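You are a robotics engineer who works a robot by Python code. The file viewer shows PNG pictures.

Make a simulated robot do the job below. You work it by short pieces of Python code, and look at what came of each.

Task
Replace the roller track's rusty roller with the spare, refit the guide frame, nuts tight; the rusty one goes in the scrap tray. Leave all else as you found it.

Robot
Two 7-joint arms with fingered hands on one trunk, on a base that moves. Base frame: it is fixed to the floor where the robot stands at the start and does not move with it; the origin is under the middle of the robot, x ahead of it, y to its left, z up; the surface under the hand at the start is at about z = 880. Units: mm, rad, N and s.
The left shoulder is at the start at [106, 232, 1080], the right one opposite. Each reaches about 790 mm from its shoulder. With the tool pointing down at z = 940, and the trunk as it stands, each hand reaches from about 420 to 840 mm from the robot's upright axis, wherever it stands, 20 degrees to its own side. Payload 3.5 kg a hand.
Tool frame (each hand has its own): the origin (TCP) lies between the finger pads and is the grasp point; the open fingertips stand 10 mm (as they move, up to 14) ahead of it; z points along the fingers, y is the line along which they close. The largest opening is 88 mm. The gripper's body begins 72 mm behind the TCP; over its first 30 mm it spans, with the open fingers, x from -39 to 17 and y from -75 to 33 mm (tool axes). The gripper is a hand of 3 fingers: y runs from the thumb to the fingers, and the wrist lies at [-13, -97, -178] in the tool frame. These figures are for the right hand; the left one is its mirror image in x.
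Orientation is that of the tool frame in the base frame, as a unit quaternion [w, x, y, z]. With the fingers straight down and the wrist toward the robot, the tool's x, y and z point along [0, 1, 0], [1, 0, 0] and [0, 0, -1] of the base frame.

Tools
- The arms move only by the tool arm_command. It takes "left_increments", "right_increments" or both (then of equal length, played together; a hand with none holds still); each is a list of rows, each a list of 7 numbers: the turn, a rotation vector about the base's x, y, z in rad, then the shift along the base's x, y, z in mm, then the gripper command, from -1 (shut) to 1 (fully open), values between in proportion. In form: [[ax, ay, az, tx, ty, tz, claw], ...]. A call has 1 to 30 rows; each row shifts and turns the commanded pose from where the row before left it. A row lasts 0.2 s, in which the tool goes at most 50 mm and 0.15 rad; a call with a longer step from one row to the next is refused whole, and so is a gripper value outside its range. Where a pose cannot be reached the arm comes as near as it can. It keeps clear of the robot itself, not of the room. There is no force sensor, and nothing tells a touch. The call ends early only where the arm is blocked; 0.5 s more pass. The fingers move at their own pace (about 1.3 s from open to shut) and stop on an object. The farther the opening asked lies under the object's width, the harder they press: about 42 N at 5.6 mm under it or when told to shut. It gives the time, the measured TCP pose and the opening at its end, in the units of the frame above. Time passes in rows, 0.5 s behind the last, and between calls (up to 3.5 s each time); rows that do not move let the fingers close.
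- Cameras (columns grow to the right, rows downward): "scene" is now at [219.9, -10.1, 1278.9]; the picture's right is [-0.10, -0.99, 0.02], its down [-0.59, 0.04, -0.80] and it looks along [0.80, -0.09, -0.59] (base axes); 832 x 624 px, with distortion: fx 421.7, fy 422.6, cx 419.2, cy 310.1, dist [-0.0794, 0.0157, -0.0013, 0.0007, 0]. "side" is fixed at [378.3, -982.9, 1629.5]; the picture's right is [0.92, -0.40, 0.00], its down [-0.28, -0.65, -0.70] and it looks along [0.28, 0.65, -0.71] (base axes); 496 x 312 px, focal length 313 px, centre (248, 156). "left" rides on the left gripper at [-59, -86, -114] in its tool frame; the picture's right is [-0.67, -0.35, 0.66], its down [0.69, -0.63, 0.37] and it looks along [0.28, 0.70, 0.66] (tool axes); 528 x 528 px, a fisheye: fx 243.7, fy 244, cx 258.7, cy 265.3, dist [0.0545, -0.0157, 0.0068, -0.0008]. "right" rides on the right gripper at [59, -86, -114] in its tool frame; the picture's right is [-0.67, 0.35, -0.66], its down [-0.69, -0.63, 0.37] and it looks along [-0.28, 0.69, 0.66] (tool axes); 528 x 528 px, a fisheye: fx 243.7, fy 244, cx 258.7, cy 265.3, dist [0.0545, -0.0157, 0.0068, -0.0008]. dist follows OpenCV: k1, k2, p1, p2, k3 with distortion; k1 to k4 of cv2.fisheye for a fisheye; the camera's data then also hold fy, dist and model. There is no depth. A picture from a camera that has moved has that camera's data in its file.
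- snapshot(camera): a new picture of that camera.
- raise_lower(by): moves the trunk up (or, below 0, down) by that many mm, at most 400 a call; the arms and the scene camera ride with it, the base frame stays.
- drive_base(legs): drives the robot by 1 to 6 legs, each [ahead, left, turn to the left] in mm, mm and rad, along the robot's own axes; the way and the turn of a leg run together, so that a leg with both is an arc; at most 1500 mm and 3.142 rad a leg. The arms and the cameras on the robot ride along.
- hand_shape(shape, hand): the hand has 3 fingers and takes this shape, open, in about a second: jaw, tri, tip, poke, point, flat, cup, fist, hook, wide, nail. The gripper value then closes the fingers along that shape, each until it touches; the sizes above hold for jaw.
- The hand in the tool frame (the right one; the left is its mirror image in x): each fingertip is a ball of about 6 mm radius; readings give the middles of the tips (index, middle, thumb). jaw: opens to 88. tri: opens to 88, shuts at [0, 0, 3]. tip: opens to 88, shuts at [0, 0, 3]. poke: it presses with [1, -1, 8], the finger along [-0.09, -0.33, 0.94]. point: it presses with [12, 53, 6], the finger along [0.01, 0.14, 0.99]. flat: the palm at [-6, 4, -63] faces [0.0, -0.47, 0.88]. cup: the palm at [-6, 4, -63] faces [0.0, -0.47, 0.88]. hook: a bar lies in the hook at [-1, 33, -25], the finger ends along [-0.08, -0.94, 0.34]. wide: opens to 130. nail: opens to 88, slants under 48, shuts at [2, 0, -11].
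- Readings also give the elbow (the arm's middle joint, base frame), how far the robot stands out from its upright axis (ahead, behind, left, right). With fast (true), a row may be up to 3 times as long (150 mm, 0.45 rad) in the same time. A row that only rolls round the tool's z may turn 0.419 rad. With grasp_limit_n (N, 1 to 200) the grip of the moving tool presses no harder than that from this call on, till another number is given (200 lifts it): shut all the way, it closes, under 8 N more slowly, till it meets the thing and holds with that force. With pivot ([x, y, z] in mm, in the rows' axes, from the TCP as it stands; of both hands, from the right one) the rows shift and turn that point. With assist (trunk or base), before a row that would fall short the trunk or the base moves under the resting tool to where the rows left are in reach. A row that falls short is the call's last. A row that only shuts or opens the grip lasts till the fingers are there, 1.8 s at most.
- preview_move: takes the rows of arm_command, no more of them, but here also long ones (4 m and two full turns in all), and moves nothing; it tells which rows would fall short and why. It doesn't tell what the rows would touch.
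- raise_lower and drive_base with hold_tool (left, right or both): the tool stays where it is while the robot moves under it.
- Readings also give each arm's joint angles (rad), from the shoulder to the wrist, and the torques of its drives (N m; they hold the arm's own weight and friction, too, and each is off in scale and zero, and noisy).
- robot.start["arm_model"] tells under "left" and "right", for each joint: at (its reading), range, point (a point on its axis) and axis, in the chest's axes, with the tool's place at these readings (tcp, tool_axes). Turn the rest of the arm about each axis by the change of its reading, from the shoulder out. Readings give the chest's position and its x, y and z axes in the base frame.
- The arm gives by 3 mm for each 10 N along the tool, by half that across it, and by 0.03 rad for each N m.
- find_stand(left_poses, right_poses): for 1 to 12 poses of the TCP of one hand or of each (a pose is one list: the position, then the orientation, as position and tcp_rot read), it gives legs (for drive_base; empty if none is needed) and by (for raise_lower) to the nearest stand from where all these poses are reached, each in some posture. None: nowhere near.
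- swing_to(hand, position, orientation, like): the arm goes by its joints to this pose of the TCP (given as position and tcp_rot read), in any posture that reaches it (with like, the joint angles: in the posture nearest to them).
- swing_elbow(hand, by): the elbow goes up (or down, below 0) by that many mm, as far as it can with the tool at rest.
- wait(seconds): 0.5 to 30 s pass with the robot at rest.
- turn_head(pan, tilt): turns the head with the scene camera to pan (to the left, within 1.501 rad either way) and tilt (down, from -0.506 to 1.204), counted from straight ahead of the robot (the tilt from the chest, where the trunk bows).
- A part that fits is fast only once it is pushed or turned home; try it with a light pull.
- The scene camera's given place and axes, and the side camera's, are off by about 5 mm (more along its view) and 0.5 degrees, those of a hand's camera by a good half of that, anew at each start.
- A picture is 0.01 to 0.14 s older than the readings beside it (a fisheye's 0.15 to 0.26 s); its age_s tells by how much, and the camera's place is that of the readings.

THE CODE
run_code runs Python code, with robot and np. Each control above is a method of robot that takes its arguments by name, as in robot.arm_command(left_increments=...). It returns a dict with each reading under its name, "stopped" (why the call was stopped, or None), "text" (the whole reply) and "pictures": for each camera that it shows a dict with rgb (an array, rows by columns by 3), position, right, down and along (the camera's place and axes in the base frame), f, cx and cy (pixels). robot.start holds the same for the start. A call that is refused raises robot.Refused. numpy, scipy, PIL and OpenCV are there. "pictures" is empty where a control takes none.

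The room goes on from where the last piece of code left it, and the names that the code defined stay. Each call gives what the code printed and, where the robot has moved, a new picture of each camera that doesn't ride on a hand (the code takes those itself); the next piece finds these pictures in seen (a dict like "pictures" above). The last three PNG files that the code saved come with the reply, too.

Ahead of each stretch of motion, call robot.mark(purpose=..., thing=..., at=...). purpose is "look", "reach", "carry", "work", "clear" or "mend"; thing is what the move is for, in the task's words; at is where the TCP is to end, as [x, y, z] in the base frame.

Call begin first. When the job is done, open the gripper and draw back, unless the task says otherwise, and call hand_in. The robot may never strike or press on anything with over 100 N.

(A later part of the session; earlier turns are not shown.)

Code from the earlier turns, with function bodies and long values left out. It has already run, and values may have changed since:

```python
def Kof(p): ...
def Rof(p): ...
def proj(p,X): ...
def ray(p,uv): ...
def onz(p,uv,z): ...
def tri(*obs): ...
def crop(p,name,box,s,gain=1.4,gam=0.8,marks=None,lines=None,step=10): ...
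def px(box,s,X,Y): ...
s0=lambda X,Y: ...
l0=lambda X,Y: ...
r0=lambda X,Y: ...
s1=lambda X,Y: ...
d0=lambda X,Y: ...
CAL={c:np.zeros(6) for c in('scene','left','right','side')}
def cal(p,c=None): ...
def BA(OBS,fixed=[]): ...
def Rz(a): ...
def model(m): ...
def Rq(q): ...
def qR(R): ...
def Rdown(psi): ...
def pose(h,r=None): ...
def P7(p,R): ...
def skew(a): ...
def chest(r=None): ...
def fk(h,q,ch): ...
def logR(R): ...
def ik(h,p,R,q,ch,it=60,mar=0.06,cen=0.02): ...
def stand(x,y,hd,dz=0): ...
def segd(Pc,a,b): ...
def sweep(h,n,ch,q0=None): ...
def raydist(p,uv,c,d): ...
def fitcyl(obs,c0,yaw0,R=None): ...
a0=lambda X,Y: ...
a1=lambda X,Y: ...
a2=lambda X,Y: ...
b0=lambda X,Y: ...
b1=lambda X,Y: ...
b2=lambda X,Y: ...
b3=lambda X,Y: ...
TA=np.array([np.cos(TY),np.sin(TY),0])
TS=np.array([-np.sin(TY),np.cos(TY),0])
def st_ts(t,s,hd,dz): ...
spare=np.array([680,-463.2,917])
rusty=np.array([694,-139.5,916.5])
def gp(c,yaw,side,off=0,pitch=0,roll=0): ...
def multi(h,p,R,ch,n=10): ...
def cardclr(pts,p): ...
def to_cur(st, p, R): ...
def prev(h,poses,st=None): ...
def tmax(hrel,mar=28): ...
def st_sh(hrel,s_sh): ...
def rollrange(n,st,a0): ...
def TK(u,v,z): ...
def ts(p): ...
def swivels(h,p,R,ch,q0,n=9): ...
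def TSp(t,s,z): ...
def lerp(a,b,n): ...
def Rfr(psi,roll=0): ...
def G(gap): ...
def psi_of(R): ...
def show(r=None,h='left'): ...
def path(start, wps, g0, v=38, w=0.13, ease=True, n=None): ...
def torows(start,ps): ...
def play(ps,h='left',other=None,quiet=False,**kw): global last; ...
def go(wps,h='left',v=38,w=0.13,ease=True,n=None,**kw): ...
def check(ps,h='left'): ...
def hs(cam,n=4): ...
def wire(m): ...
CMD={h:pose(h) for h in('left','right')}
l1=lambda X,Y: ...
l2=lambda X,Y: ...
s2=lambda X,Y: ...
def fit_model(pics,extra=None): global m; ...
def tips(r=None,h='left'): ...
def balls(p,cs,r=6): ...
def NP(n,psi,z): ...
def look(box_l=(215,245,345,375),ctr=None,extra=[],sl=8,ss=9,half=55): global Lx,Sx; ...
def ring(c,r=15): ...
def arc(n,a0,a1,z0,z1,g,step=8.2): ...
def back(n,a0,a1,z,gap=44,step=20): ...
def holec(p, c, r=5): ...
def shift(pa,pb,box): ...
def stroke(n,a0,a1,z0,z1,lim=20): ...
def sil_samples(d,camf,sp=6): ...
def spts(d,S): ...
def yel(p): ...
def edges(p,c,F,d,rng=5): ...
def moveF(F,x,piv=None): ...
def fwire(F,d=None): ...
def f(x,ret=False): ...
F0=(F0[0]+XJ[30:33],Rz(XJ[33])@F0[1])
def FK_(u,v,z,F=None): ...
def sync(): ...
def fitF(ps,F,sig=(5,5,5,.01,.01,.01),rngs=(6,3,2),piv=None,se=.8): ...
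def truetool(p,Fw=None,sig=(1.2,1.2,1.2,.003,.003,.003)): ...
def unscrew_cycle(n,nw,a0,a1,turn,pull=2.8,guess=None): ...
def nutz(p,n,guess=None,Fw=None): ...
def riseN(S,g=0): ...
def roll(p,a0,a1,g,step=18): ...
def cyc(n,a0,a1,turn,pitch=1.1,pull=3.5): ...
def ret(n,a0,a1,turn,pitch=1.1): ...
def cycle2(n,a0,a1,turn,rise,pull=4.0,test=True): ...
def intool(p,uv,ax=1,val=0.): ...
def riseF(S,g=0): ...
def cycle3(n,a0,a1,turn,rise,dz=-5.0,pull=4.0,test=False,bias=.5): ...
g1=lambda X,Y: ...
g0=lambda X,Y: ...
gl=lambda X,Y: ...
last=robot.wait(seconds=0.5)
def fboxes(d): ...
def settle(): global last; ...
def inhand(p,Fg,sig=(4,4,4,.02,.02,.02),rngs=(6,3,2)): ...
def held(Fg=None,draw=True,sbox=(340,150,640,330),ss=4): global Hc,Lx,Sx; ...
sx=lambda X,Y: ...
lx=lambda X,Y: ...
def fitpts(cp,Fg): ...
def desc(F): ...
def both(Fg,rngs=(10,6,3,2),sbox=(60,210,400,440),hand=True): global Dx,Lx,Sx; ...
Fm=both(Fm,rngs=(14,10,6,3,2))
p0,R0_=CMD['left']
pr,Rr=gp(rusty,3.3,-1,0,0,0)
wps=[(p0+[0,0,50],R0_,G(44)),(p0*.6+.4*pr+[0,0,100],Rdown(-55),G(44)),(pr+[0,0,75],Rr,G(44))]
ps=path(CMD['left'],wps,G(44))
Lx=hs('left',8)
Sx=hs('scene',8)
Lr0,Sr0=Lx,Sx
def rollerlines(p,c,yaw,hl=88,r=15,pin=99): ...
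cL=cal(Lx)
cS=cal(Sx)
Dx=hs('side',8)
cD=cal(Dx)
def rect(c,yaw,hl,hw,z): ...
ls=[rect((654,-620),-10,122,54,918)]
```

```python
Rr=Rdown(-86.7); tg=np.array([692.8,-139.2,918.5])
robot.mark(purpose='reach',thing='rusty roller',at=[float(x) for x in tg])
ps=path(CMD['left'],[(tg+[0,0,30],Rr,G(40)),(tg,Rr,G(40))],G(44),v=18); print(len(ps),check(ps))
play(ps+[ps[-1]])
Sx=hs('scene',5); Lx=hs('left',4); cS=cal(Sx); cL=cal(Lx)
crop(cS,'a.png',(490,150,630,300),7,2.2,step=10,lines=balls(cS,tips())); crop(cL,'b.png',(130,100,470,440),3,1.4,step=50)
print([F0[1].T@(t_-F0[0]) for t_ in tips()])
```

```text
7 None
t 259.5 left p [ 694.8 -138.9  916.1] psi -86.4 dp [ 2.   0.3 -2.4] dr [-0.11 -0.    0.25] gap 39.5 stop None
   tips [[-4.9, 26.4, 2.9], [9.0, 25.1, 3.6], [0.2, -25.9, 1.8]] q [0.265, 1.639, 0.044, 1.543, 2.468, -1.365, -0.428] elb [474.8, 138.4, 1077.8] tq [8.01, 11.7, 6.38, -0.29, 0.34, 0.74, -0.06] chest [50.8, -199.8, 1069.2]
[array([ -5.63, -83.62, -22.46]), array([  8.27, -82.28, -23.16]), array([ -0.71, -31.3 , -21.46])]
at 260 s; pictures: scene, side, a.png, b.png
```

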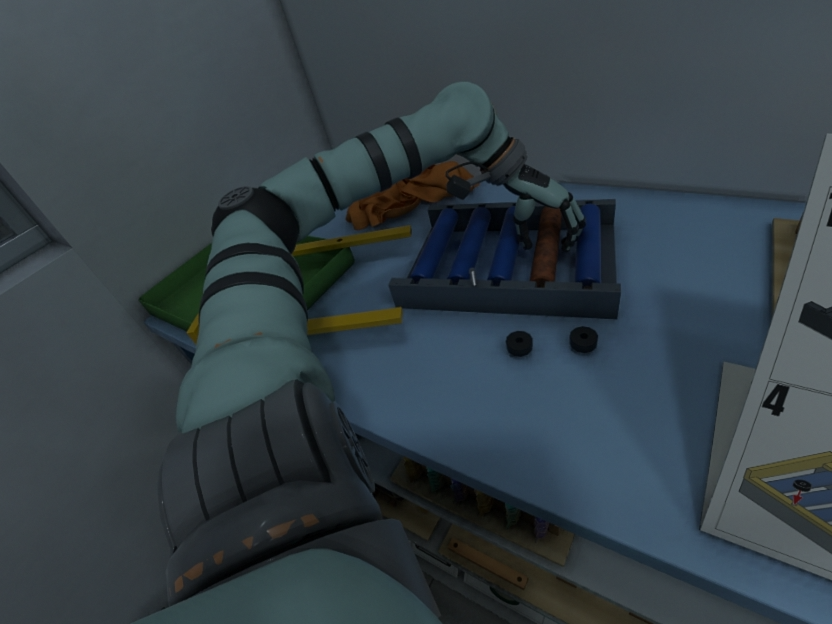

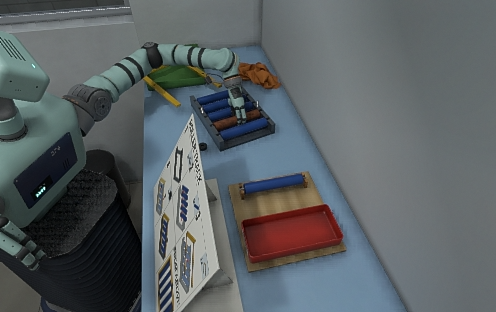

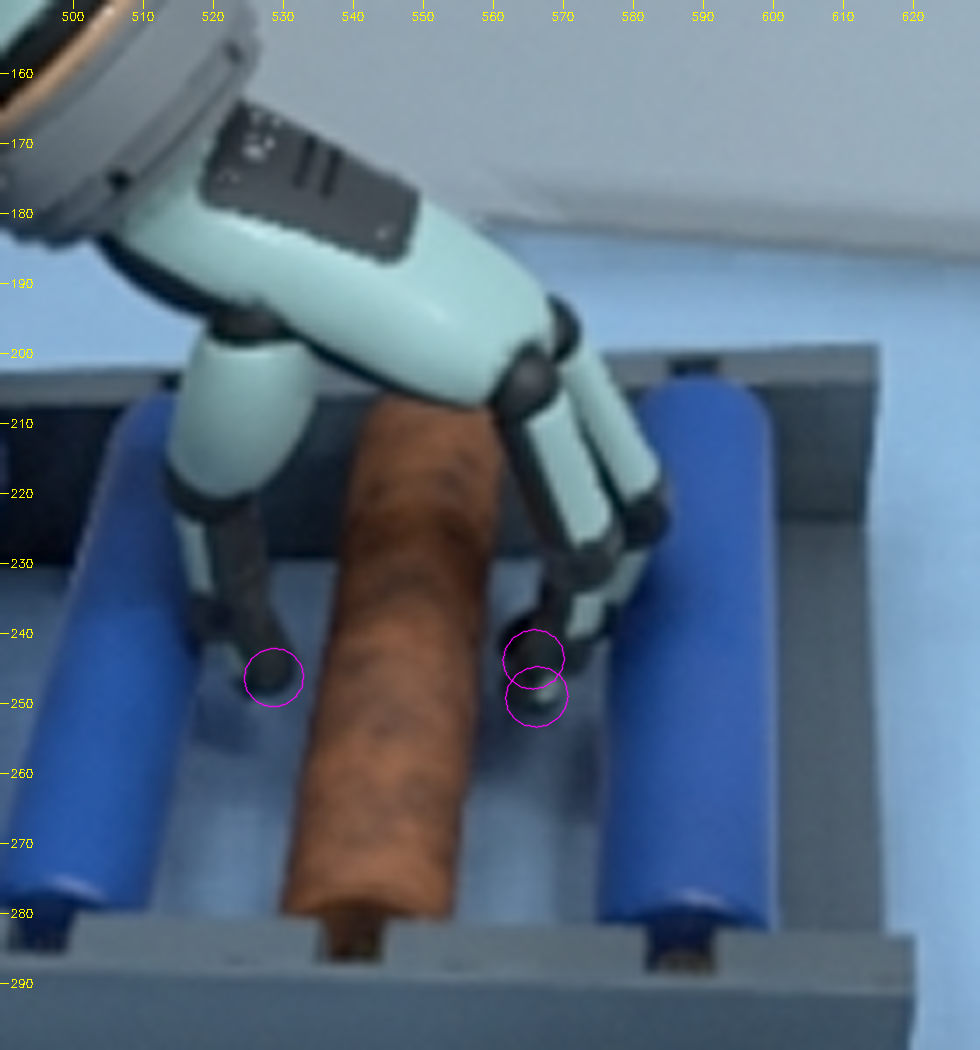

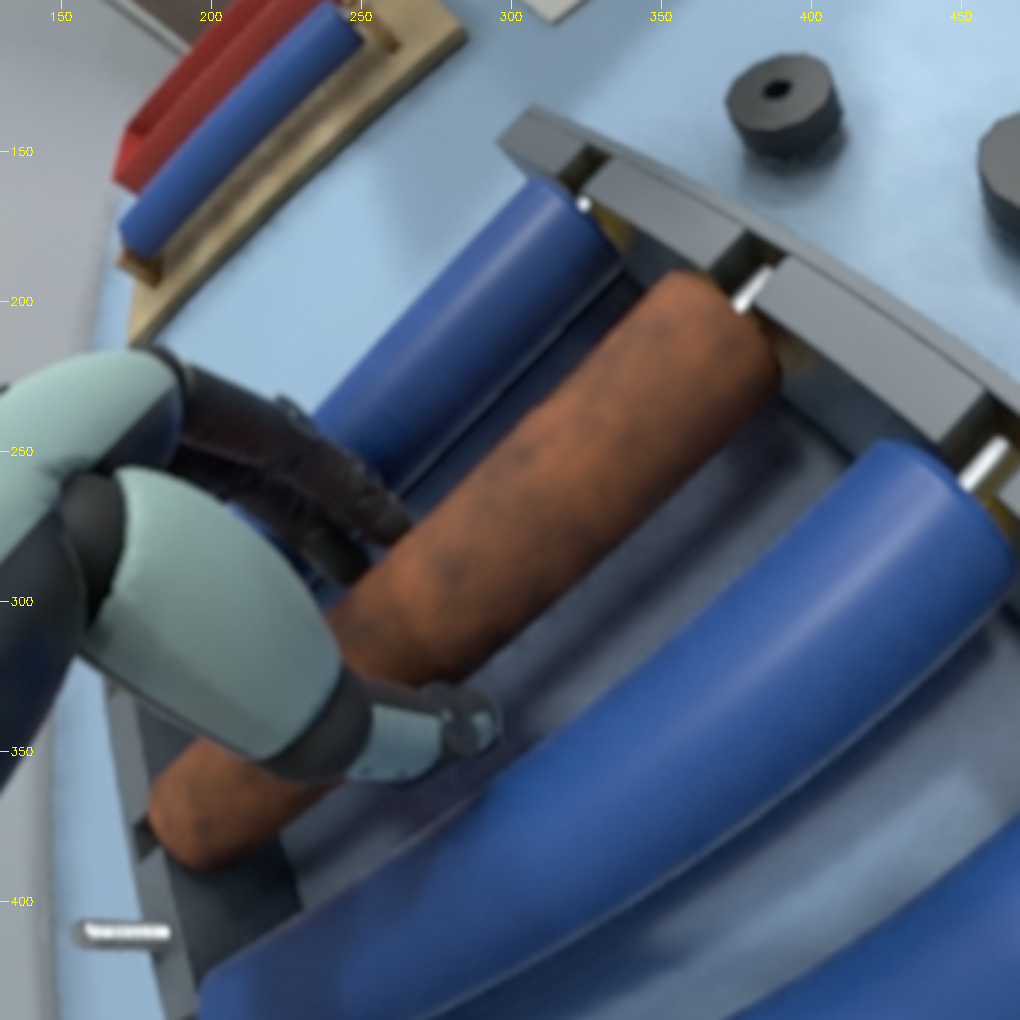

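```python
tg2=tg+[0,0,-1]
tq0=np.array(last['left_joint torques'])
play([(tg2,Rr,G(36)),(tg2,Rr,-1.0)],grasp_limit_n=16)
Lg=hs('left',3); Sg=hs('scene',3); grR=(tg2.copy(),pose('left'))
robot.mark(purpose='carry',thing='rusty roller',at=[650.,-612.,909.])
if 24<last['left_finger_gap']<34:
    go([(tg2+[0,0,55],Rr,-1)],v=12); 
    Sx=hs('scene',5); Lx=hs('left',4); cS=cal(Sx); cL=cal(Lx)
    crop(cS,'a.png',(490,120,630,300),6,2.2,step=10); crop(cL,'b.png',(130,100,470,440),3,1.4,step=50); crop(cal(Lg),'c.png',(130,100,470,440),3,1.4,step=50)
```

```text
t 260.6 left p [ 694.1 -138.8  915.8] psi -86.6 dp [ 1.3  0.4 -1.7] dr [0.   0.   0.14] gap 28.3 stop None
   tips [[-5.1, 20.5, 2.1], [8.7, 19.1, 2.7], [-0.4, -19.4, 1.7]] q [0.262, 1.635, 0.044, 1.543, 2.464, -1.365, -0.431] elb [474.7, 139.5, 1079.4] tq [8.85, 13.05, 6.52, -0.6, 0.41, 0.53, 0.08] chest [50.8, -200.1, 1069.2]
t 262.5 left p [ 694.4 -139.2  970.5] psi -86.6 dp [ 1.6  0.  -2. ] dr [0.   0.   0.14] gap 27.8 stop None
   tips [[-5.1, 20.5, 2.1], [8.3, 21.0, 2.5], [-0.4, -19.4, 1.7]] q [0.309, 1.726, 0.073, 1.508, 2.578, -1.464, -0.368] elb [474.8, 133.9, 1106.0] tq [9.72, 12.84, 7.15, -1.73, 0.43, 0.59, 0.04] chest [51.1, -200.1, 1069.2]
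at 262 s; pictures: scene, side, a.png, b.png, c.png
```

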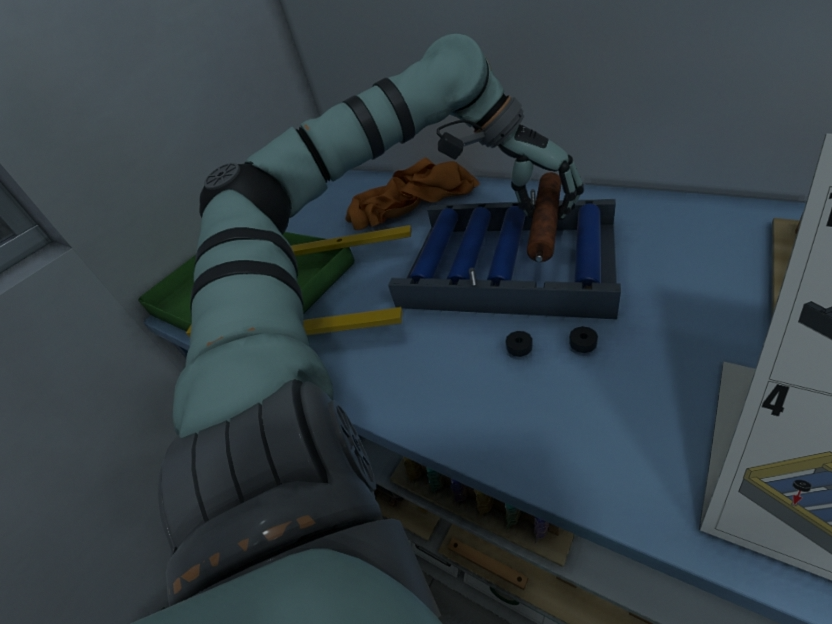

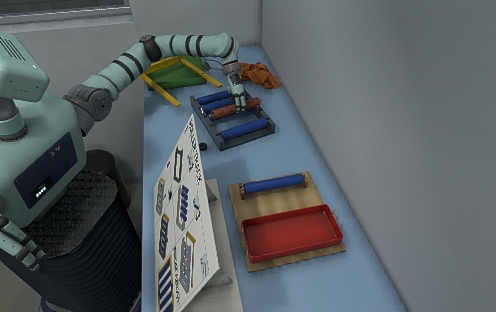

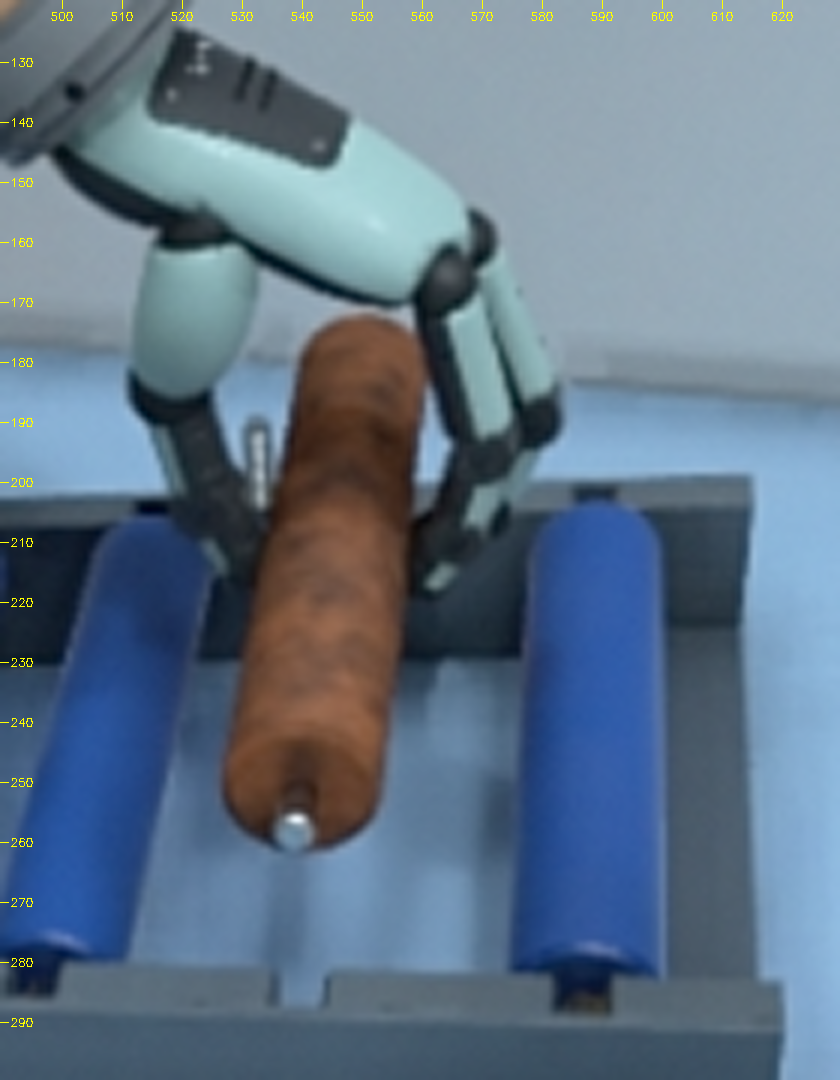

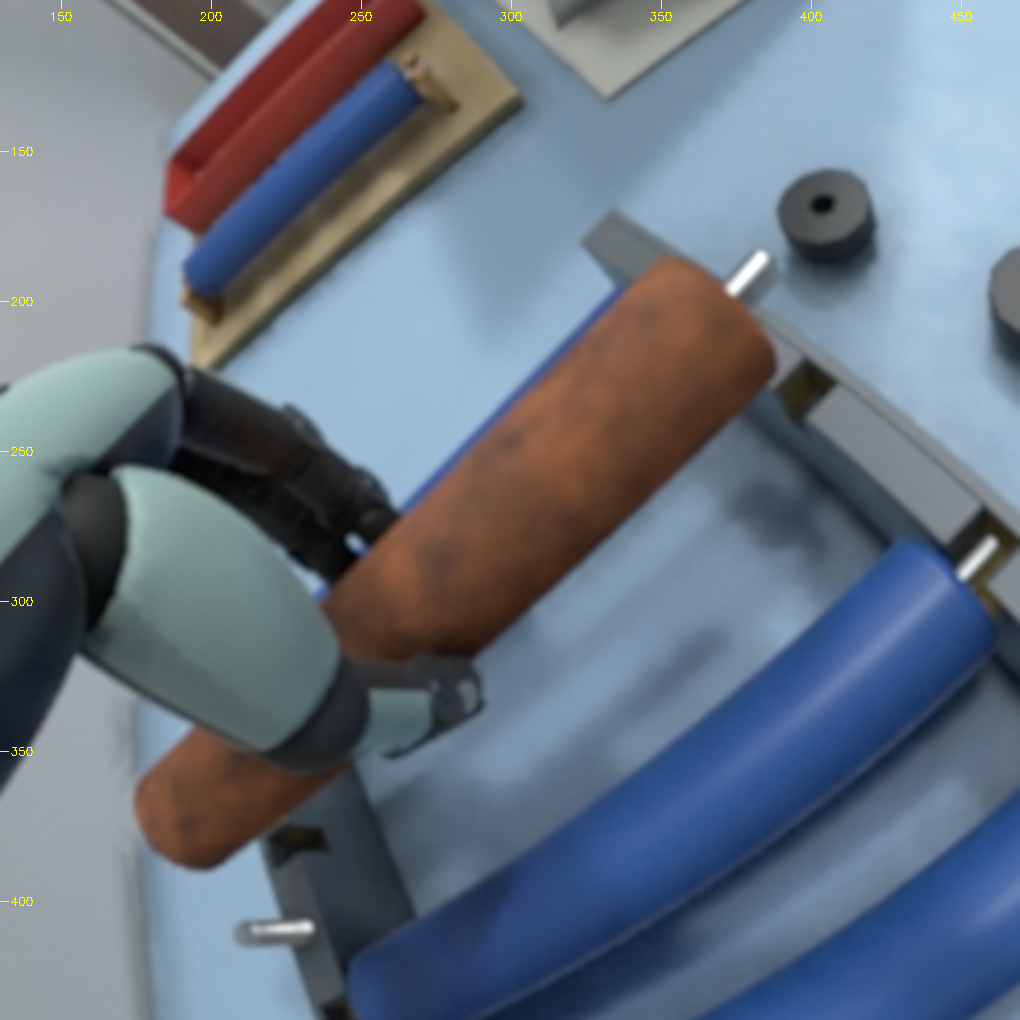

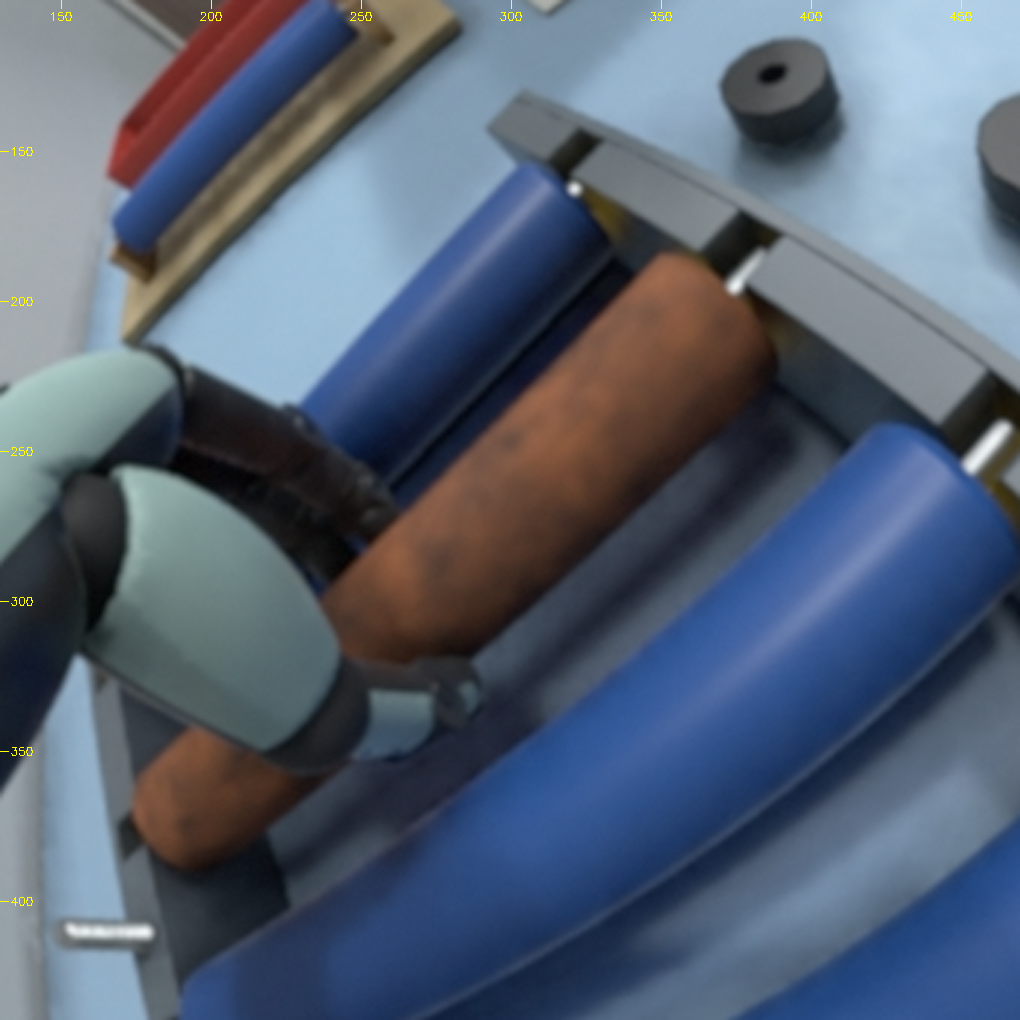

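```python
Le,Se=hs('left',6),hs('scene',6)
ch=chest(); q=np.array(last['left_joint angles'])
cR=np.array([654,-620,907.])+8*TS-5*TA
for rl in(-18,-25):
  P=gp(cR,-10,-1,0,0,rl)
  wps=[(np.array([700,-260,985.]),gp(cR,0,-1,0,0,rl*.3)[1],-1),(P[0]+[8,40,75],P[1],-1),(P[0]+[0,0,50],P[1],-1)]
  ps=path(CMD['left'],wps,-1,v=36); print(len(ps),check(ps+[(P[0],P[1],-1)]))
  q=np.array(last['left_joint angles'])
  for i,(p,R,g) in enumerate(ps+[(P[0],P[1],0)]):
    q,e,pts=ik('left',p,R,q,ch)
    if i%3==0 and i>5 or i>=len(ps)-1:
        sw=swivels('left',p,R,ch,q)
        print(i,p,'q',q.round(2),'e %.1f'%e,'elb',pts[3].round(),'clr %.0f'%cardclr(pts,p),[(int(s[1][3][2]),int(cardclr(s[1],p))) for s in sw[::2]])
```

```text
16 None
6 [ 688.63 -345.29  984.18] q [ 1.11  1.09 -0.24  1.36  2.13 -1.7  -0.03] e 0.0 elb [ 546.  -26. 1013.] clr 180 [(1174, 179), (1146, 179), (1114, 179), (1077, 179), (1034, 179), (992, 179), (961, 179), (947, 162), (949, 131)]
9 [ 675.12 -446.54  983.2 ] q [ 1.3   0.85 -0.3   1.16  1.97 -1.63 -0.1 ] e 0.0 elb [ 543. -111. 1010.] clr 148 [(1154, 147), (1122, 150), (1086, 151), (1047, 151), (1009, 148), (980, 141), (967, 116), (974, 65), (998, 17)]
12 [ 661.62 -547.79  982.23] q [ 1.5   0.56 -0.23  0.77  1.78 -1.56 -0.33] e 0.0 elb [ 514. -207. 1031.] clr 93 [(1120, 95), (1104, 99), (1077, 103), (1051, 103), (1030, 93), (1018, 70), (1017, 40), (1028, 9), (1048, -15)]
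15 [ 650.5  -611.24  957.  ] q [ 1.8   0.35  0.12  0.09  1.4  -1.35 -0.77] e 12.4 elb [ 470. -272. 1105.] clr 4 []
16 [ 650.5  -611.24  907.  ] q [ 1.72  0.32  0.28  0.09  1.25 -1.29 -0.86] e 12.7 elb [ 473. -270. 1079.] clr 13 []
16 None
6 [ 688.63 -345.29  984.18] q [ 1.07  1.08 -0.18  1.38  2.12 -1.66 -0.06] e 0.0 elb [ 543.  -21. 1003.] clr 184 [(1163, 184), (1138, 184), (1106, 184), (1068, 184), (1024, 184), (982, 184), (952, 184), (940, 162), (944, 125)]
9 [ 675.12 -446.54  983.2 ] q [ 1.23  0.84 -0.24  1.2   1.97 -1.57 -0.15] e 0.0 elb [ 541. -103.  995.] clr 157 [(1140, 156), (1109, 158), (1072, 159), (1032, 159), (994, 156), (966, 150), (954, 118), (964, 66), (991, 15)]
12 [ 661.62 -547.79  982.23] q [ 1.42  0.56 -0.16  0.85  1.79 -1.49 -0.37] e 0.0 elb [ 515. -196. 1007.] clr 109 [(1105, 112), (1087, 116), (1058, 119), (1029, 119), (1007, 108), (995, 80), (996, 45), (1011, 9), (1036, -17)]
15 [ 650.5  -611.24  957.  ] q [ 1.62  0.38 -0.01  0.37  1.62 -1.35 -0.7 ] e 0.1 elb [ 482. -257. 1052.] clr 35 [(1077, 47), (1067, 48), (1059, 44), (1053, 38), (1050, 29), (1051, 19), (1055, 7), (1062, -2), (1071, -10)]
16 [ 650.5  -611.24  907.  ] q [ 1.59  0.34  0.04  0.28  1.59 -1.29 -0.86] e 0.4 elb [ 478. -260. 1039.] clr 34 [(1050, 39), (1047, 38), (1044, 36), (1042, 33), (1041, 29), (1042, 25), (1043, 20), (1046, 15), (1049, 11)]
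at 262 s; pictures: scene, side
```

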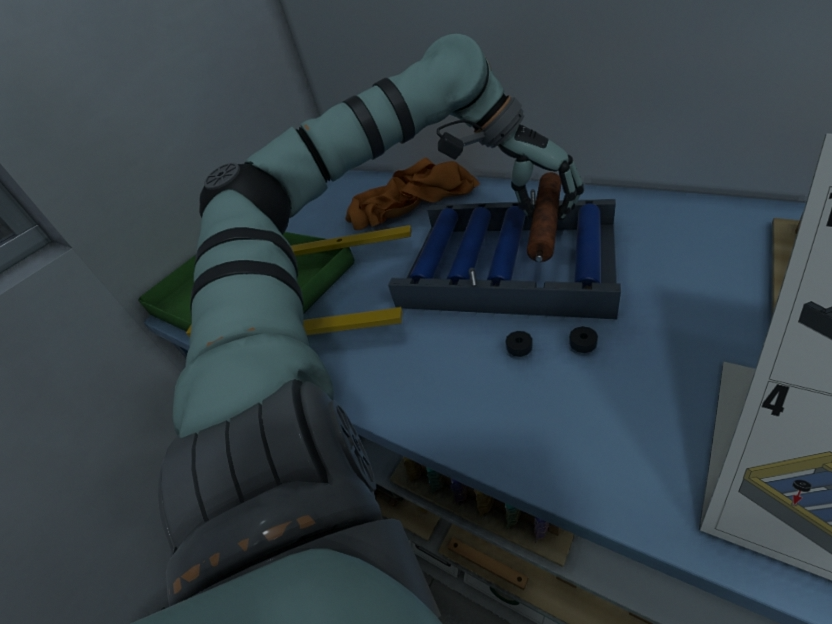

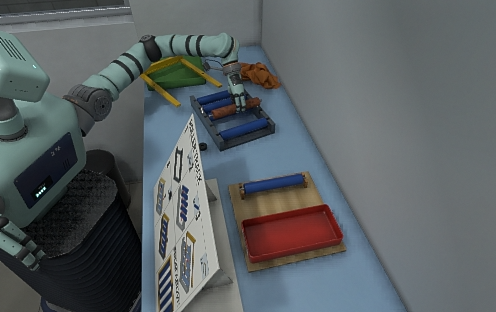

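```python
robot.mark(purpose='carry',thing='rusty roller',at=[648.,-615.,909.])
wps=[(np.array([697,-260,985.]),gp(cR,1,-1,0,0,-5)[1],-1),(np.array([672,-490,985.]),gp(cR,-5,-1,0,0,-14)[1],-1)]
ps=path(CMD['left'],wps,-1,v=36); print(len(ps),check(ps))
play(ps+[ps[-1]])
Lt=hs('left',6); Dt=hs('side',6); cL=cal(Lt); cD=cal(Dt)
crop(cL,'a.png',(0,0,528,528),2,1.3,step=50,lines=ls); crop(cD,'b.png',(130,40,380,290),4,1.2,step=20)
q=np.array(last['left_joint angles']); t_,R_,pts,_=fk('left',q,chest()); print(cardclr(pts,t_),pts[3])
```

```text
12 None
t 266.0 left p [ 675.9 -485.2  980.4] psi -94.9 dp [ 3.9  4.8 -4.6] dr [-0.14 -0.01  0.15] gap 27.8 stop None
   tips [[-5.1, 20.5, 2.1], [8.8, 19.3, 3.6], [-0.4, -19.4, 1.7]] q [1.401, 0.867, -0.52, 1.08, 2.011, -1.435, -0.175] elb [546.5, -127.1, 1034.5] tq [23.76, 6.53, 5.61, 2.56, 0.43, 0.9, 0.03] chest [50.9, -201.8, 1069.2]
133.83222340493847 [ 544.36 -125.57 1033.75]
at 266 s; pictures: scene, side, a.png, b.png
```

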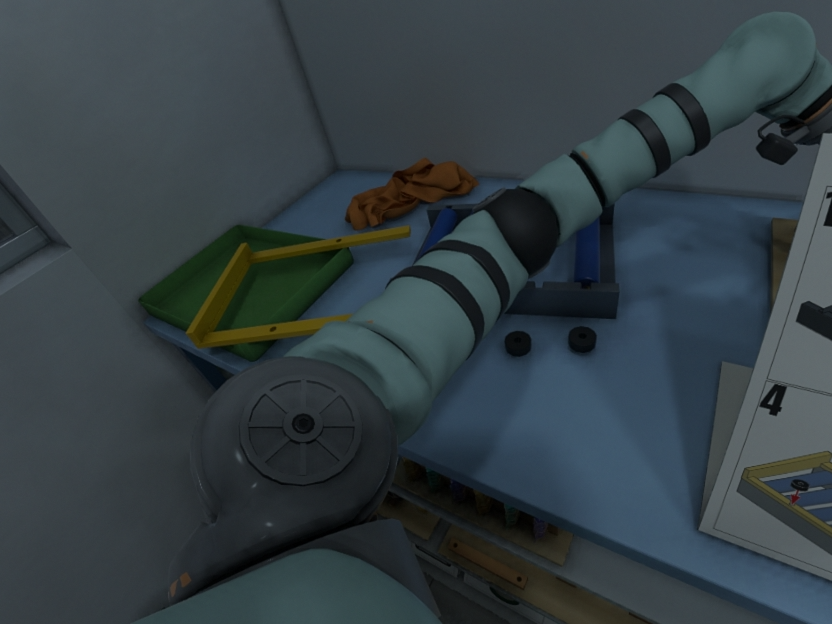

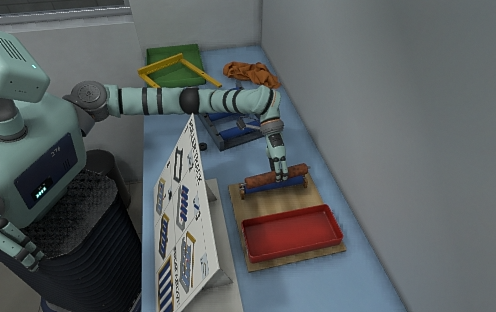

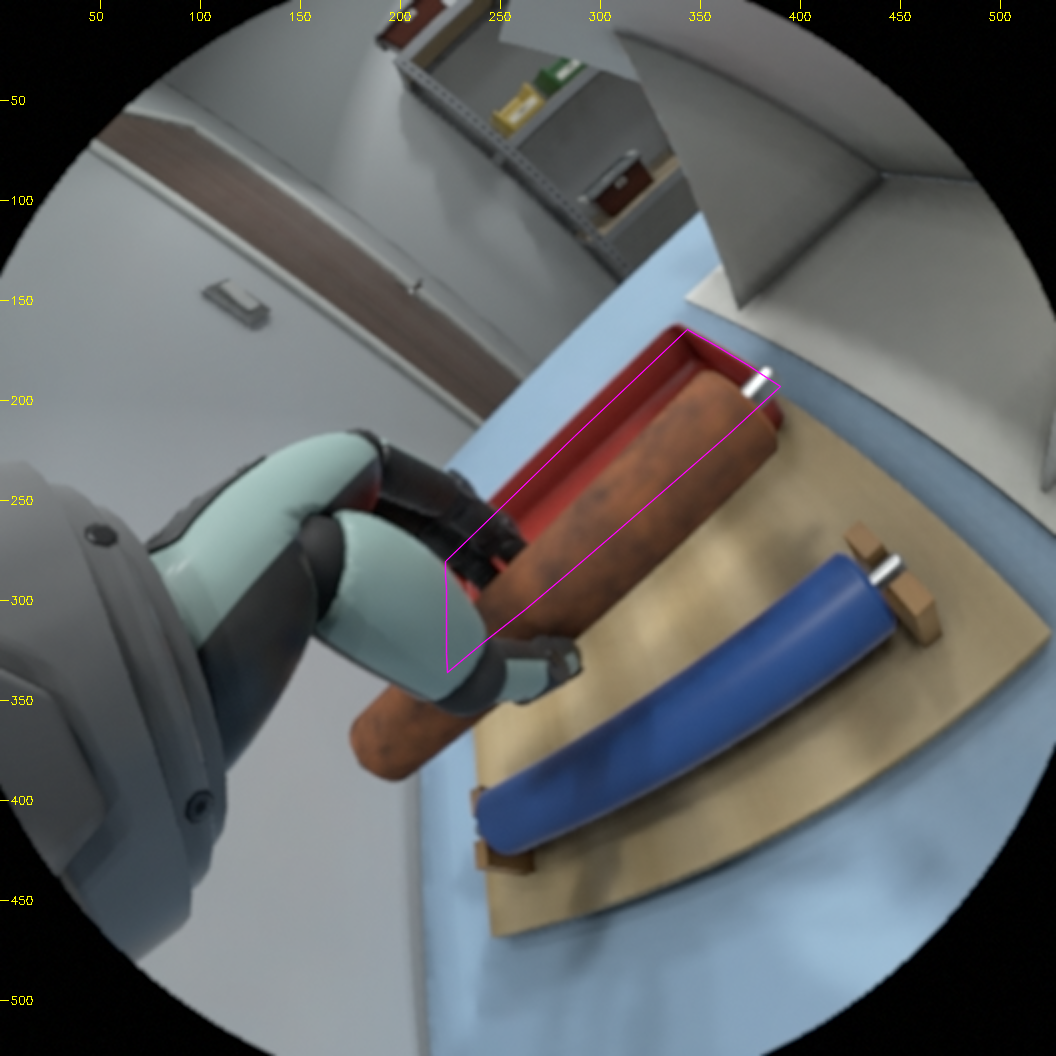

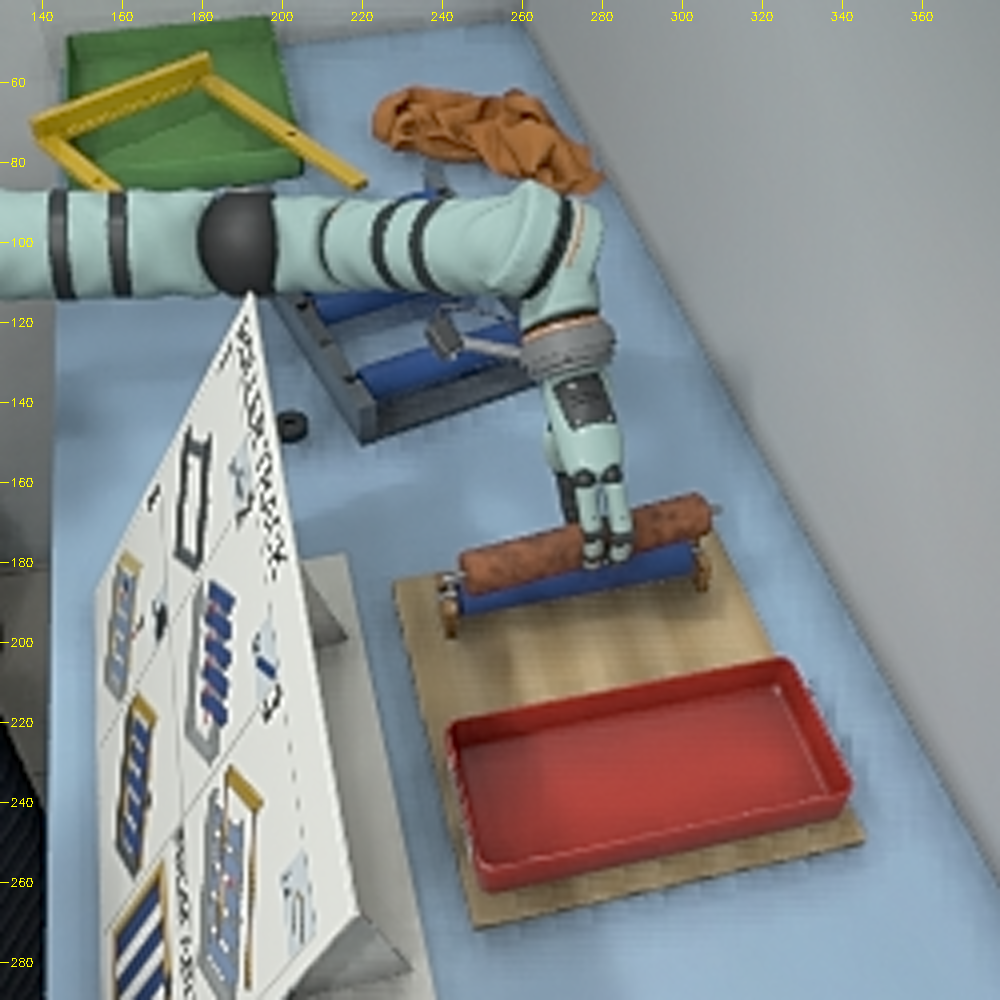

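```python
cR0=cal(Lr0)
crop(cL,'a.png',(310,140,480,340),6,1.4,step=10); crop(cD,'b.png',(220,160,360,280),9,1.2,step=10); crop(cR0,'c.png',(180,80,330,240),7,1.4,step=10)
```

```text
at 266 s; pictures: a.png, b.png, c.png
```

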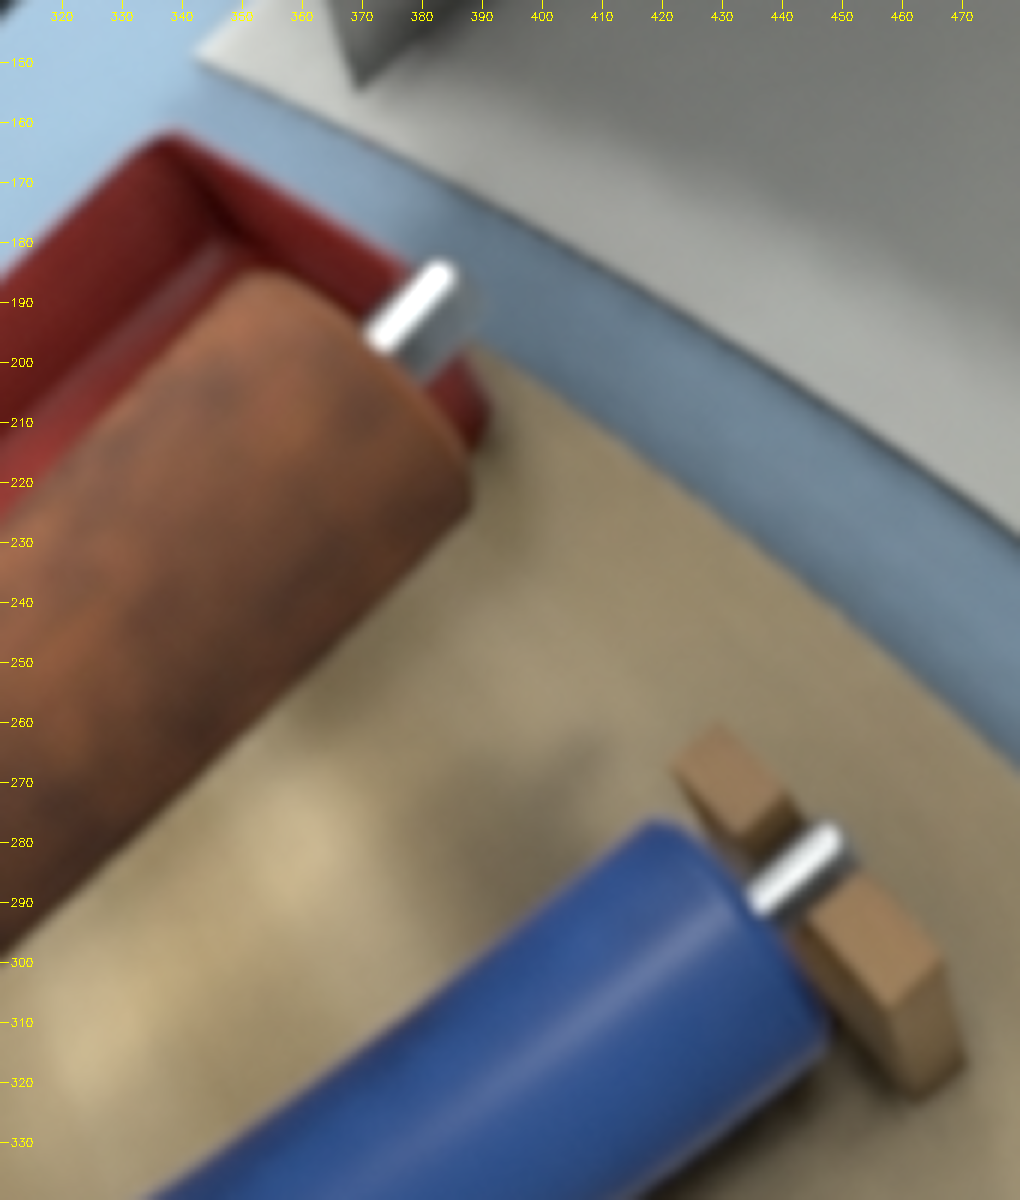

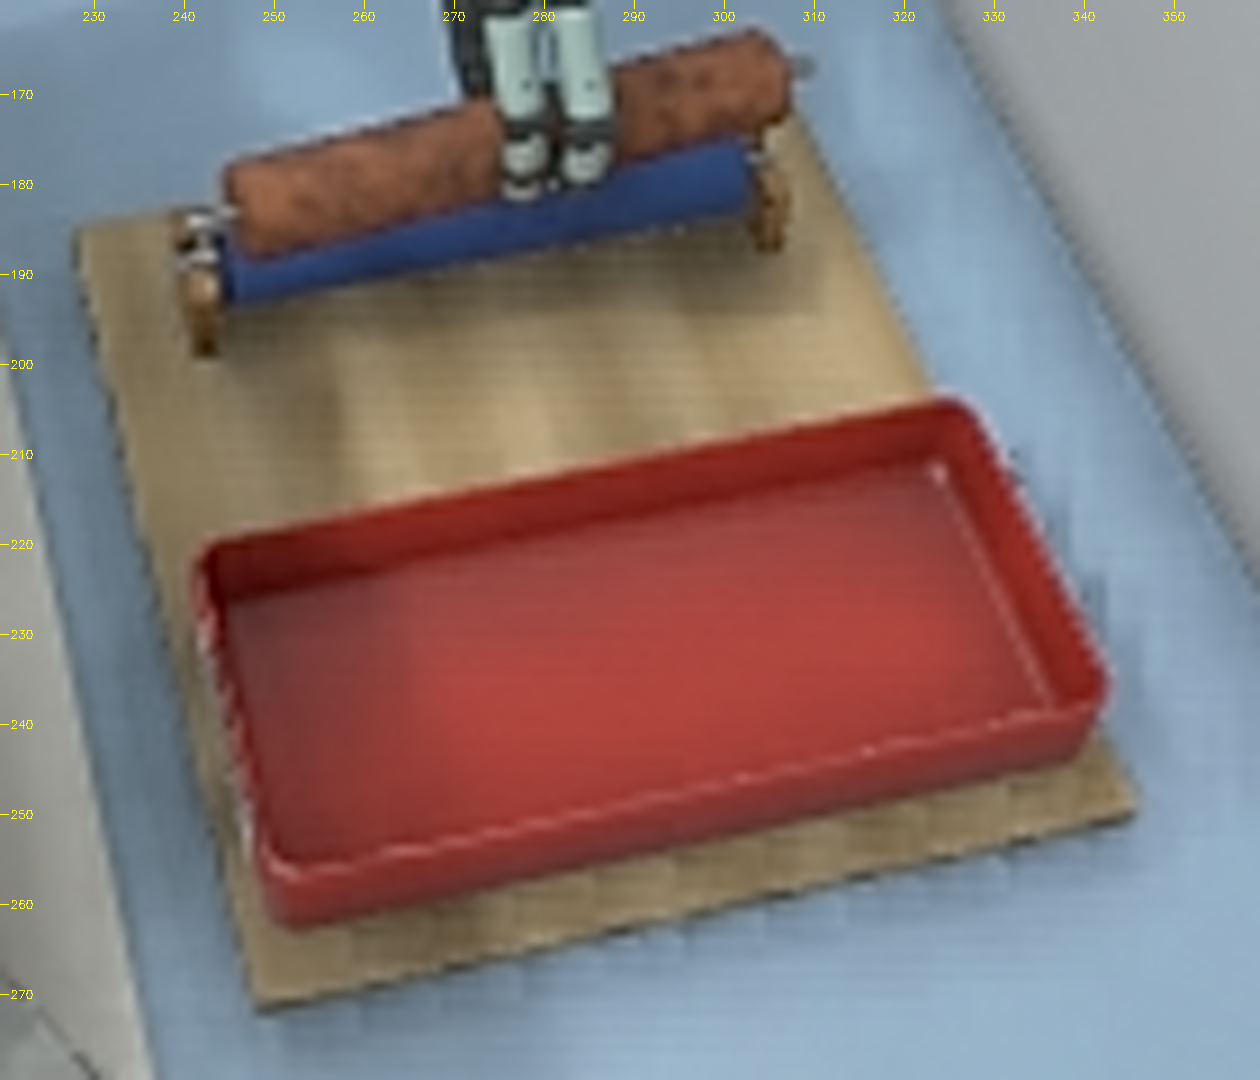

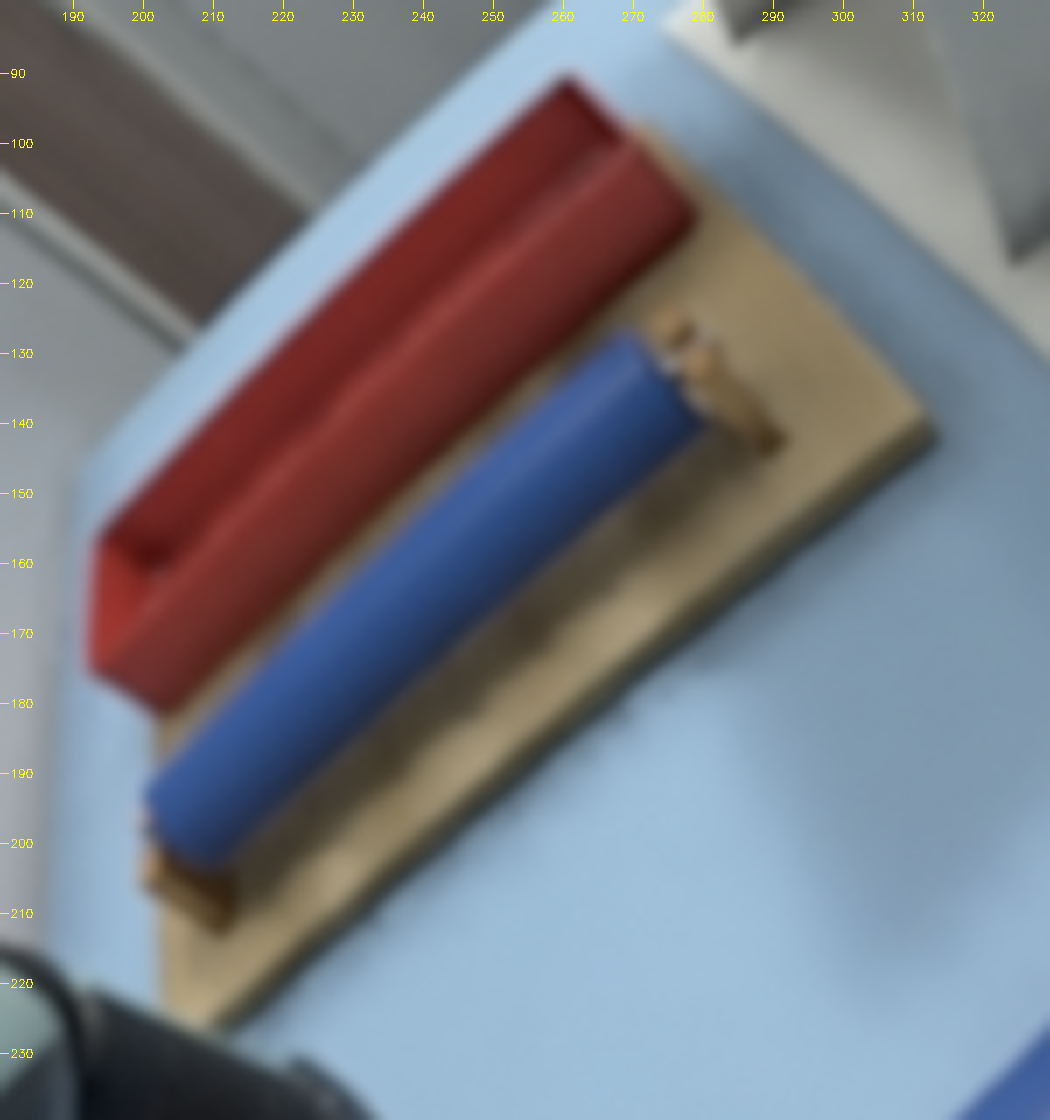

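```python
pts_={'rim NR':[(cL,(337.5,161)),(cD,(250,256.5)),(cR0,(260.8,89.5))],
'rim NL':[(cD,(241.3,220.3)),(cR0,(270.5,99.5))],
'rim FR':[(cD,(342.5,236.8)),(cR0,(193.5,156.5))],
'rim FL':[(cD,(326,203.3)),(cR0,(191.7,175.5))],
'floor NL':[(cL,(391.5,209)),(cR0,(279.5,110.5))],
'board NL':[(cD,(228,185.2)),(cR0,(312.5,139.5)),(cL,(524.5,316))],
'spare near pin':[(cD,(239.7,188.7)),(cL,(450.5,280)),(cR0,(280.5,128.5))]}
for k,o in pts_.items():
    X,r_=tri(*o); print(k,X,ts(X),r_)
print(ts(np.array([654,-620,918.])))
```

```text
rim NR [ 526.19 -654.54  926.29] [ 634. -551.  926.] [array([ 0.4, -0.6]), array([ 1.1, -0.2]), array([ 0.7, -0.3])]
rim NL [ 544.36 -552.53  927.45] [ 634. -447.  927.] [array([ 0.5, -0.1]), array([ 0.6, -0.4])]
rim FR [ 762.7  -696.43  924.66] [ 874. -550.  925.] [array([ 0.8, -0.6]), array([ 0.9, -0.4])]
rim FL [ 780.23 -593.35  927.83] [ 873. -446.  928.] [array([ 0.7, -0.5]), array([ 0.9, -0.4])]
floor NL [ 547.75 -552.34  896.59] [ 637. -447.  897.] [array([ 0.1, -0.3]), array([-0.1,  0.1])]
board NL [ 563.74 -396.45  887.97] [ 625. -290.  888.] [array([0.3, 0. ]), array([ 0.5, -0.6]), array([0.1, 0.8])]
spare near pin [ 583.64 -444.32  916.75] [ 653. -334.  917.] [array([ 0.4, -0.2]), array([-0.8,  0.5]), array([ 0.9, -0.6])]
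[ 753. -494.  918.]
at 266 s; pictures: none, as the robot has not moved
```

```python
ch=chest()
def thumbclr(p,R,gap=35):
    # thumb axis against the left rim of the red tray (inner edge s=-449, z 926.5)
    a=[np.array([0,-gap/2-6,2.]),np.array([0,-gap/2-15,-12.]),np.array([-3,-gap/2-19,-45.])]
    X=np.concatenate([np.linspace(a[0],a[1],6),np.linspace(a[1],a[2],10)]); W_=np.array([ts(p+R@x) for x in X])
    d=np.where(W_[:,2]<926.5,-449-W_[:,1],np.hypot(W_[:,1]+449,W_[:,2]-926.5)); return d.min()-7.5
for s_ in(-496,-502):
 for yw in(-10.2,-4):
  for pt in(0,12,20):
    for rl in(-8,-16):
        c=TSp(750,s_,908.); P=gp(c,yw,-1,0,pt,rl)
        q,e,pts=ik('left',*P,last['left_joint angles'],ch,120)
        sw=swivels('left',*P,ch,q) if e<2 else []
        print(s_,yw,pt,rl,'e %.0f'%e,'q4 %.2f'%q[3],'elb',pts[3].round(),'card %.0f'%cardclr(pts,P[0]),'max %.0f'%max([cardclr(s[1],P[0]) for s in sw]+[-99]),'thumb %.1f'%thumbclr(*P),'cam',ts(P[0]+P[1]@[-59,-86,-114]))
```

```text
-496 -10.2 0 -8 e 35 q4 0.47 elb [ 481. -259. 1045.] card 33 max -99 thumb 2.2 cam [ 691. -395. 1009.]
-496 -10.2 0 -16 e 21 q4 0.39 elb [ 475. -265. 1036.] card 28 max -99 thumb -2.3 cam [ 691. -382.  994.]
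-496 -10.2 12 -8 e 0 q4 0.40 elb [ 471. -272. 1052.] card 14 max 18 thumb 1.8 cam [ 669. -397.  994.]
-496 -10.2 12 -16 e 0 q4 0.64 elb [ 490. -242. 1018.] card 55 max 61 thumb -2.2 cam [ 669. -386.  980.]
-496 -10.2 20 -8 e 0 q4 0.74 elb [ 491. -242. 1026.] card 49 max 51 thumb 2.6 cam [ 656. -399.  982.]
-496 -10.2 20 -16 e 0 q4 0.87 elb [ 500. -220. 1002.] card 75 max 78 thumb -2.3 cam [ 656. -389.  968.]
-496 -4 0 -8 e 23 q4 0.39 elb [ 471. -271. 1049.] card 18 max -99 thumb 3.1 cam [ 680. -402. 1009.]
-496 -4 0 -16 e 2 q4 0.19 elb [ 466. -278. 1065.] card 7 max -99 thumb -1.5 cam [ 679. -389.  994.]
-496 -4 12 -8 e 0 q4 0.58 elb [ 483. -257. 1041.] card 33 max 35 thumb 2.8 cam [ 658. -406.  994.]
-496 -4 12 -16 e 0 q4 0.78 elb [ 497. -229. 1012.] card 67 max 70 thumb -1.4 cam [ 657. -395.  980.]
-496 -4 20 -8 e 0 q4 0.81 elb [ 494. -238. 1025.] card 51 max 51 thumb 3.5 cam [ 646. -410.  982.]
-496 -4 20 -16 e 0 q4 0.94 elb [ 503. -215. 1002.] card 76 max 76 thumb -1.3 cam [ 645. -400.  968.]
-502 -10.2 0 -8 e 39 q4 0.47 elb [ 483. -258. 1050.] card 32 max -99 thumb 7.9 cam [ 691. -401. 1009.]
-502 -10.2 0 -16 e 25 q4 0.39 elb [ 474. -266. 1037.] card 26 max -99 thumb 3.5 cam [ 691. -388.  994.]
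-502 -10.2 12 -8 e 0 q4 0.19 elb [ 453. -291. 1074.] card -14 max -11 thumb 7.7 cam [ 669. -403.  994.]
-502 -10.2 12 -16 e 0 q4 0.59 elb [ 485. -250. 1023.] card 46 max 52 thumb 3.1 cam [ 669. -392.  980.]
-502 -10.2 20 -8 e 0 q4 0.69 elb [ 486. -249. 1030.] card 41 max 42 thumb 8.2 cam [ 656. -405.  982.]
-502 -10.2 20 -16 e 0 q4 0.83 elb [ 497. -227. 1005.] card 68 max 72 thumb 2.6 cam [ 656. -395.  968.]
-502 -4 0 -8 e 27 q4 0.39 elb [ 470. -272. 1049.] card 16 max -99 thumb 8.8 cam [ 680. -408. 1009.]
-502 -4 0 -16 e 10 q4 0.09 elb [ 459. -286. 1079.] card -6 max -99 thumb 3.5 cam [ 679. -395.  994.]
-502 -4 12 -8 e 0 q4 0.51 elb [ 476. -266. 1046.] card 22 max 24 thumb 8.7 cam [ 658. -412.  994.]
-502 -4 12 -16 e 0 q4 0.73 elb [ 493. -236. 1015.] card 59 max 62 thumb 4.0 cam [ 657. -401.  980.]
-502 -4 20 -8 e 0 q4 0.76 elb [ 490. -245. 1028.] card 44 max 44 thumb 9.1 cam [ 646. -416.  982.]
-502 -4 20 -16 e 0 q4 0.91 elb [ 500. -221. 1004.] card 70 max 71 thumb 4.4 cam [ 645. -406.  968.]
at 266 s; pictures: none, as the robot has not moved
```

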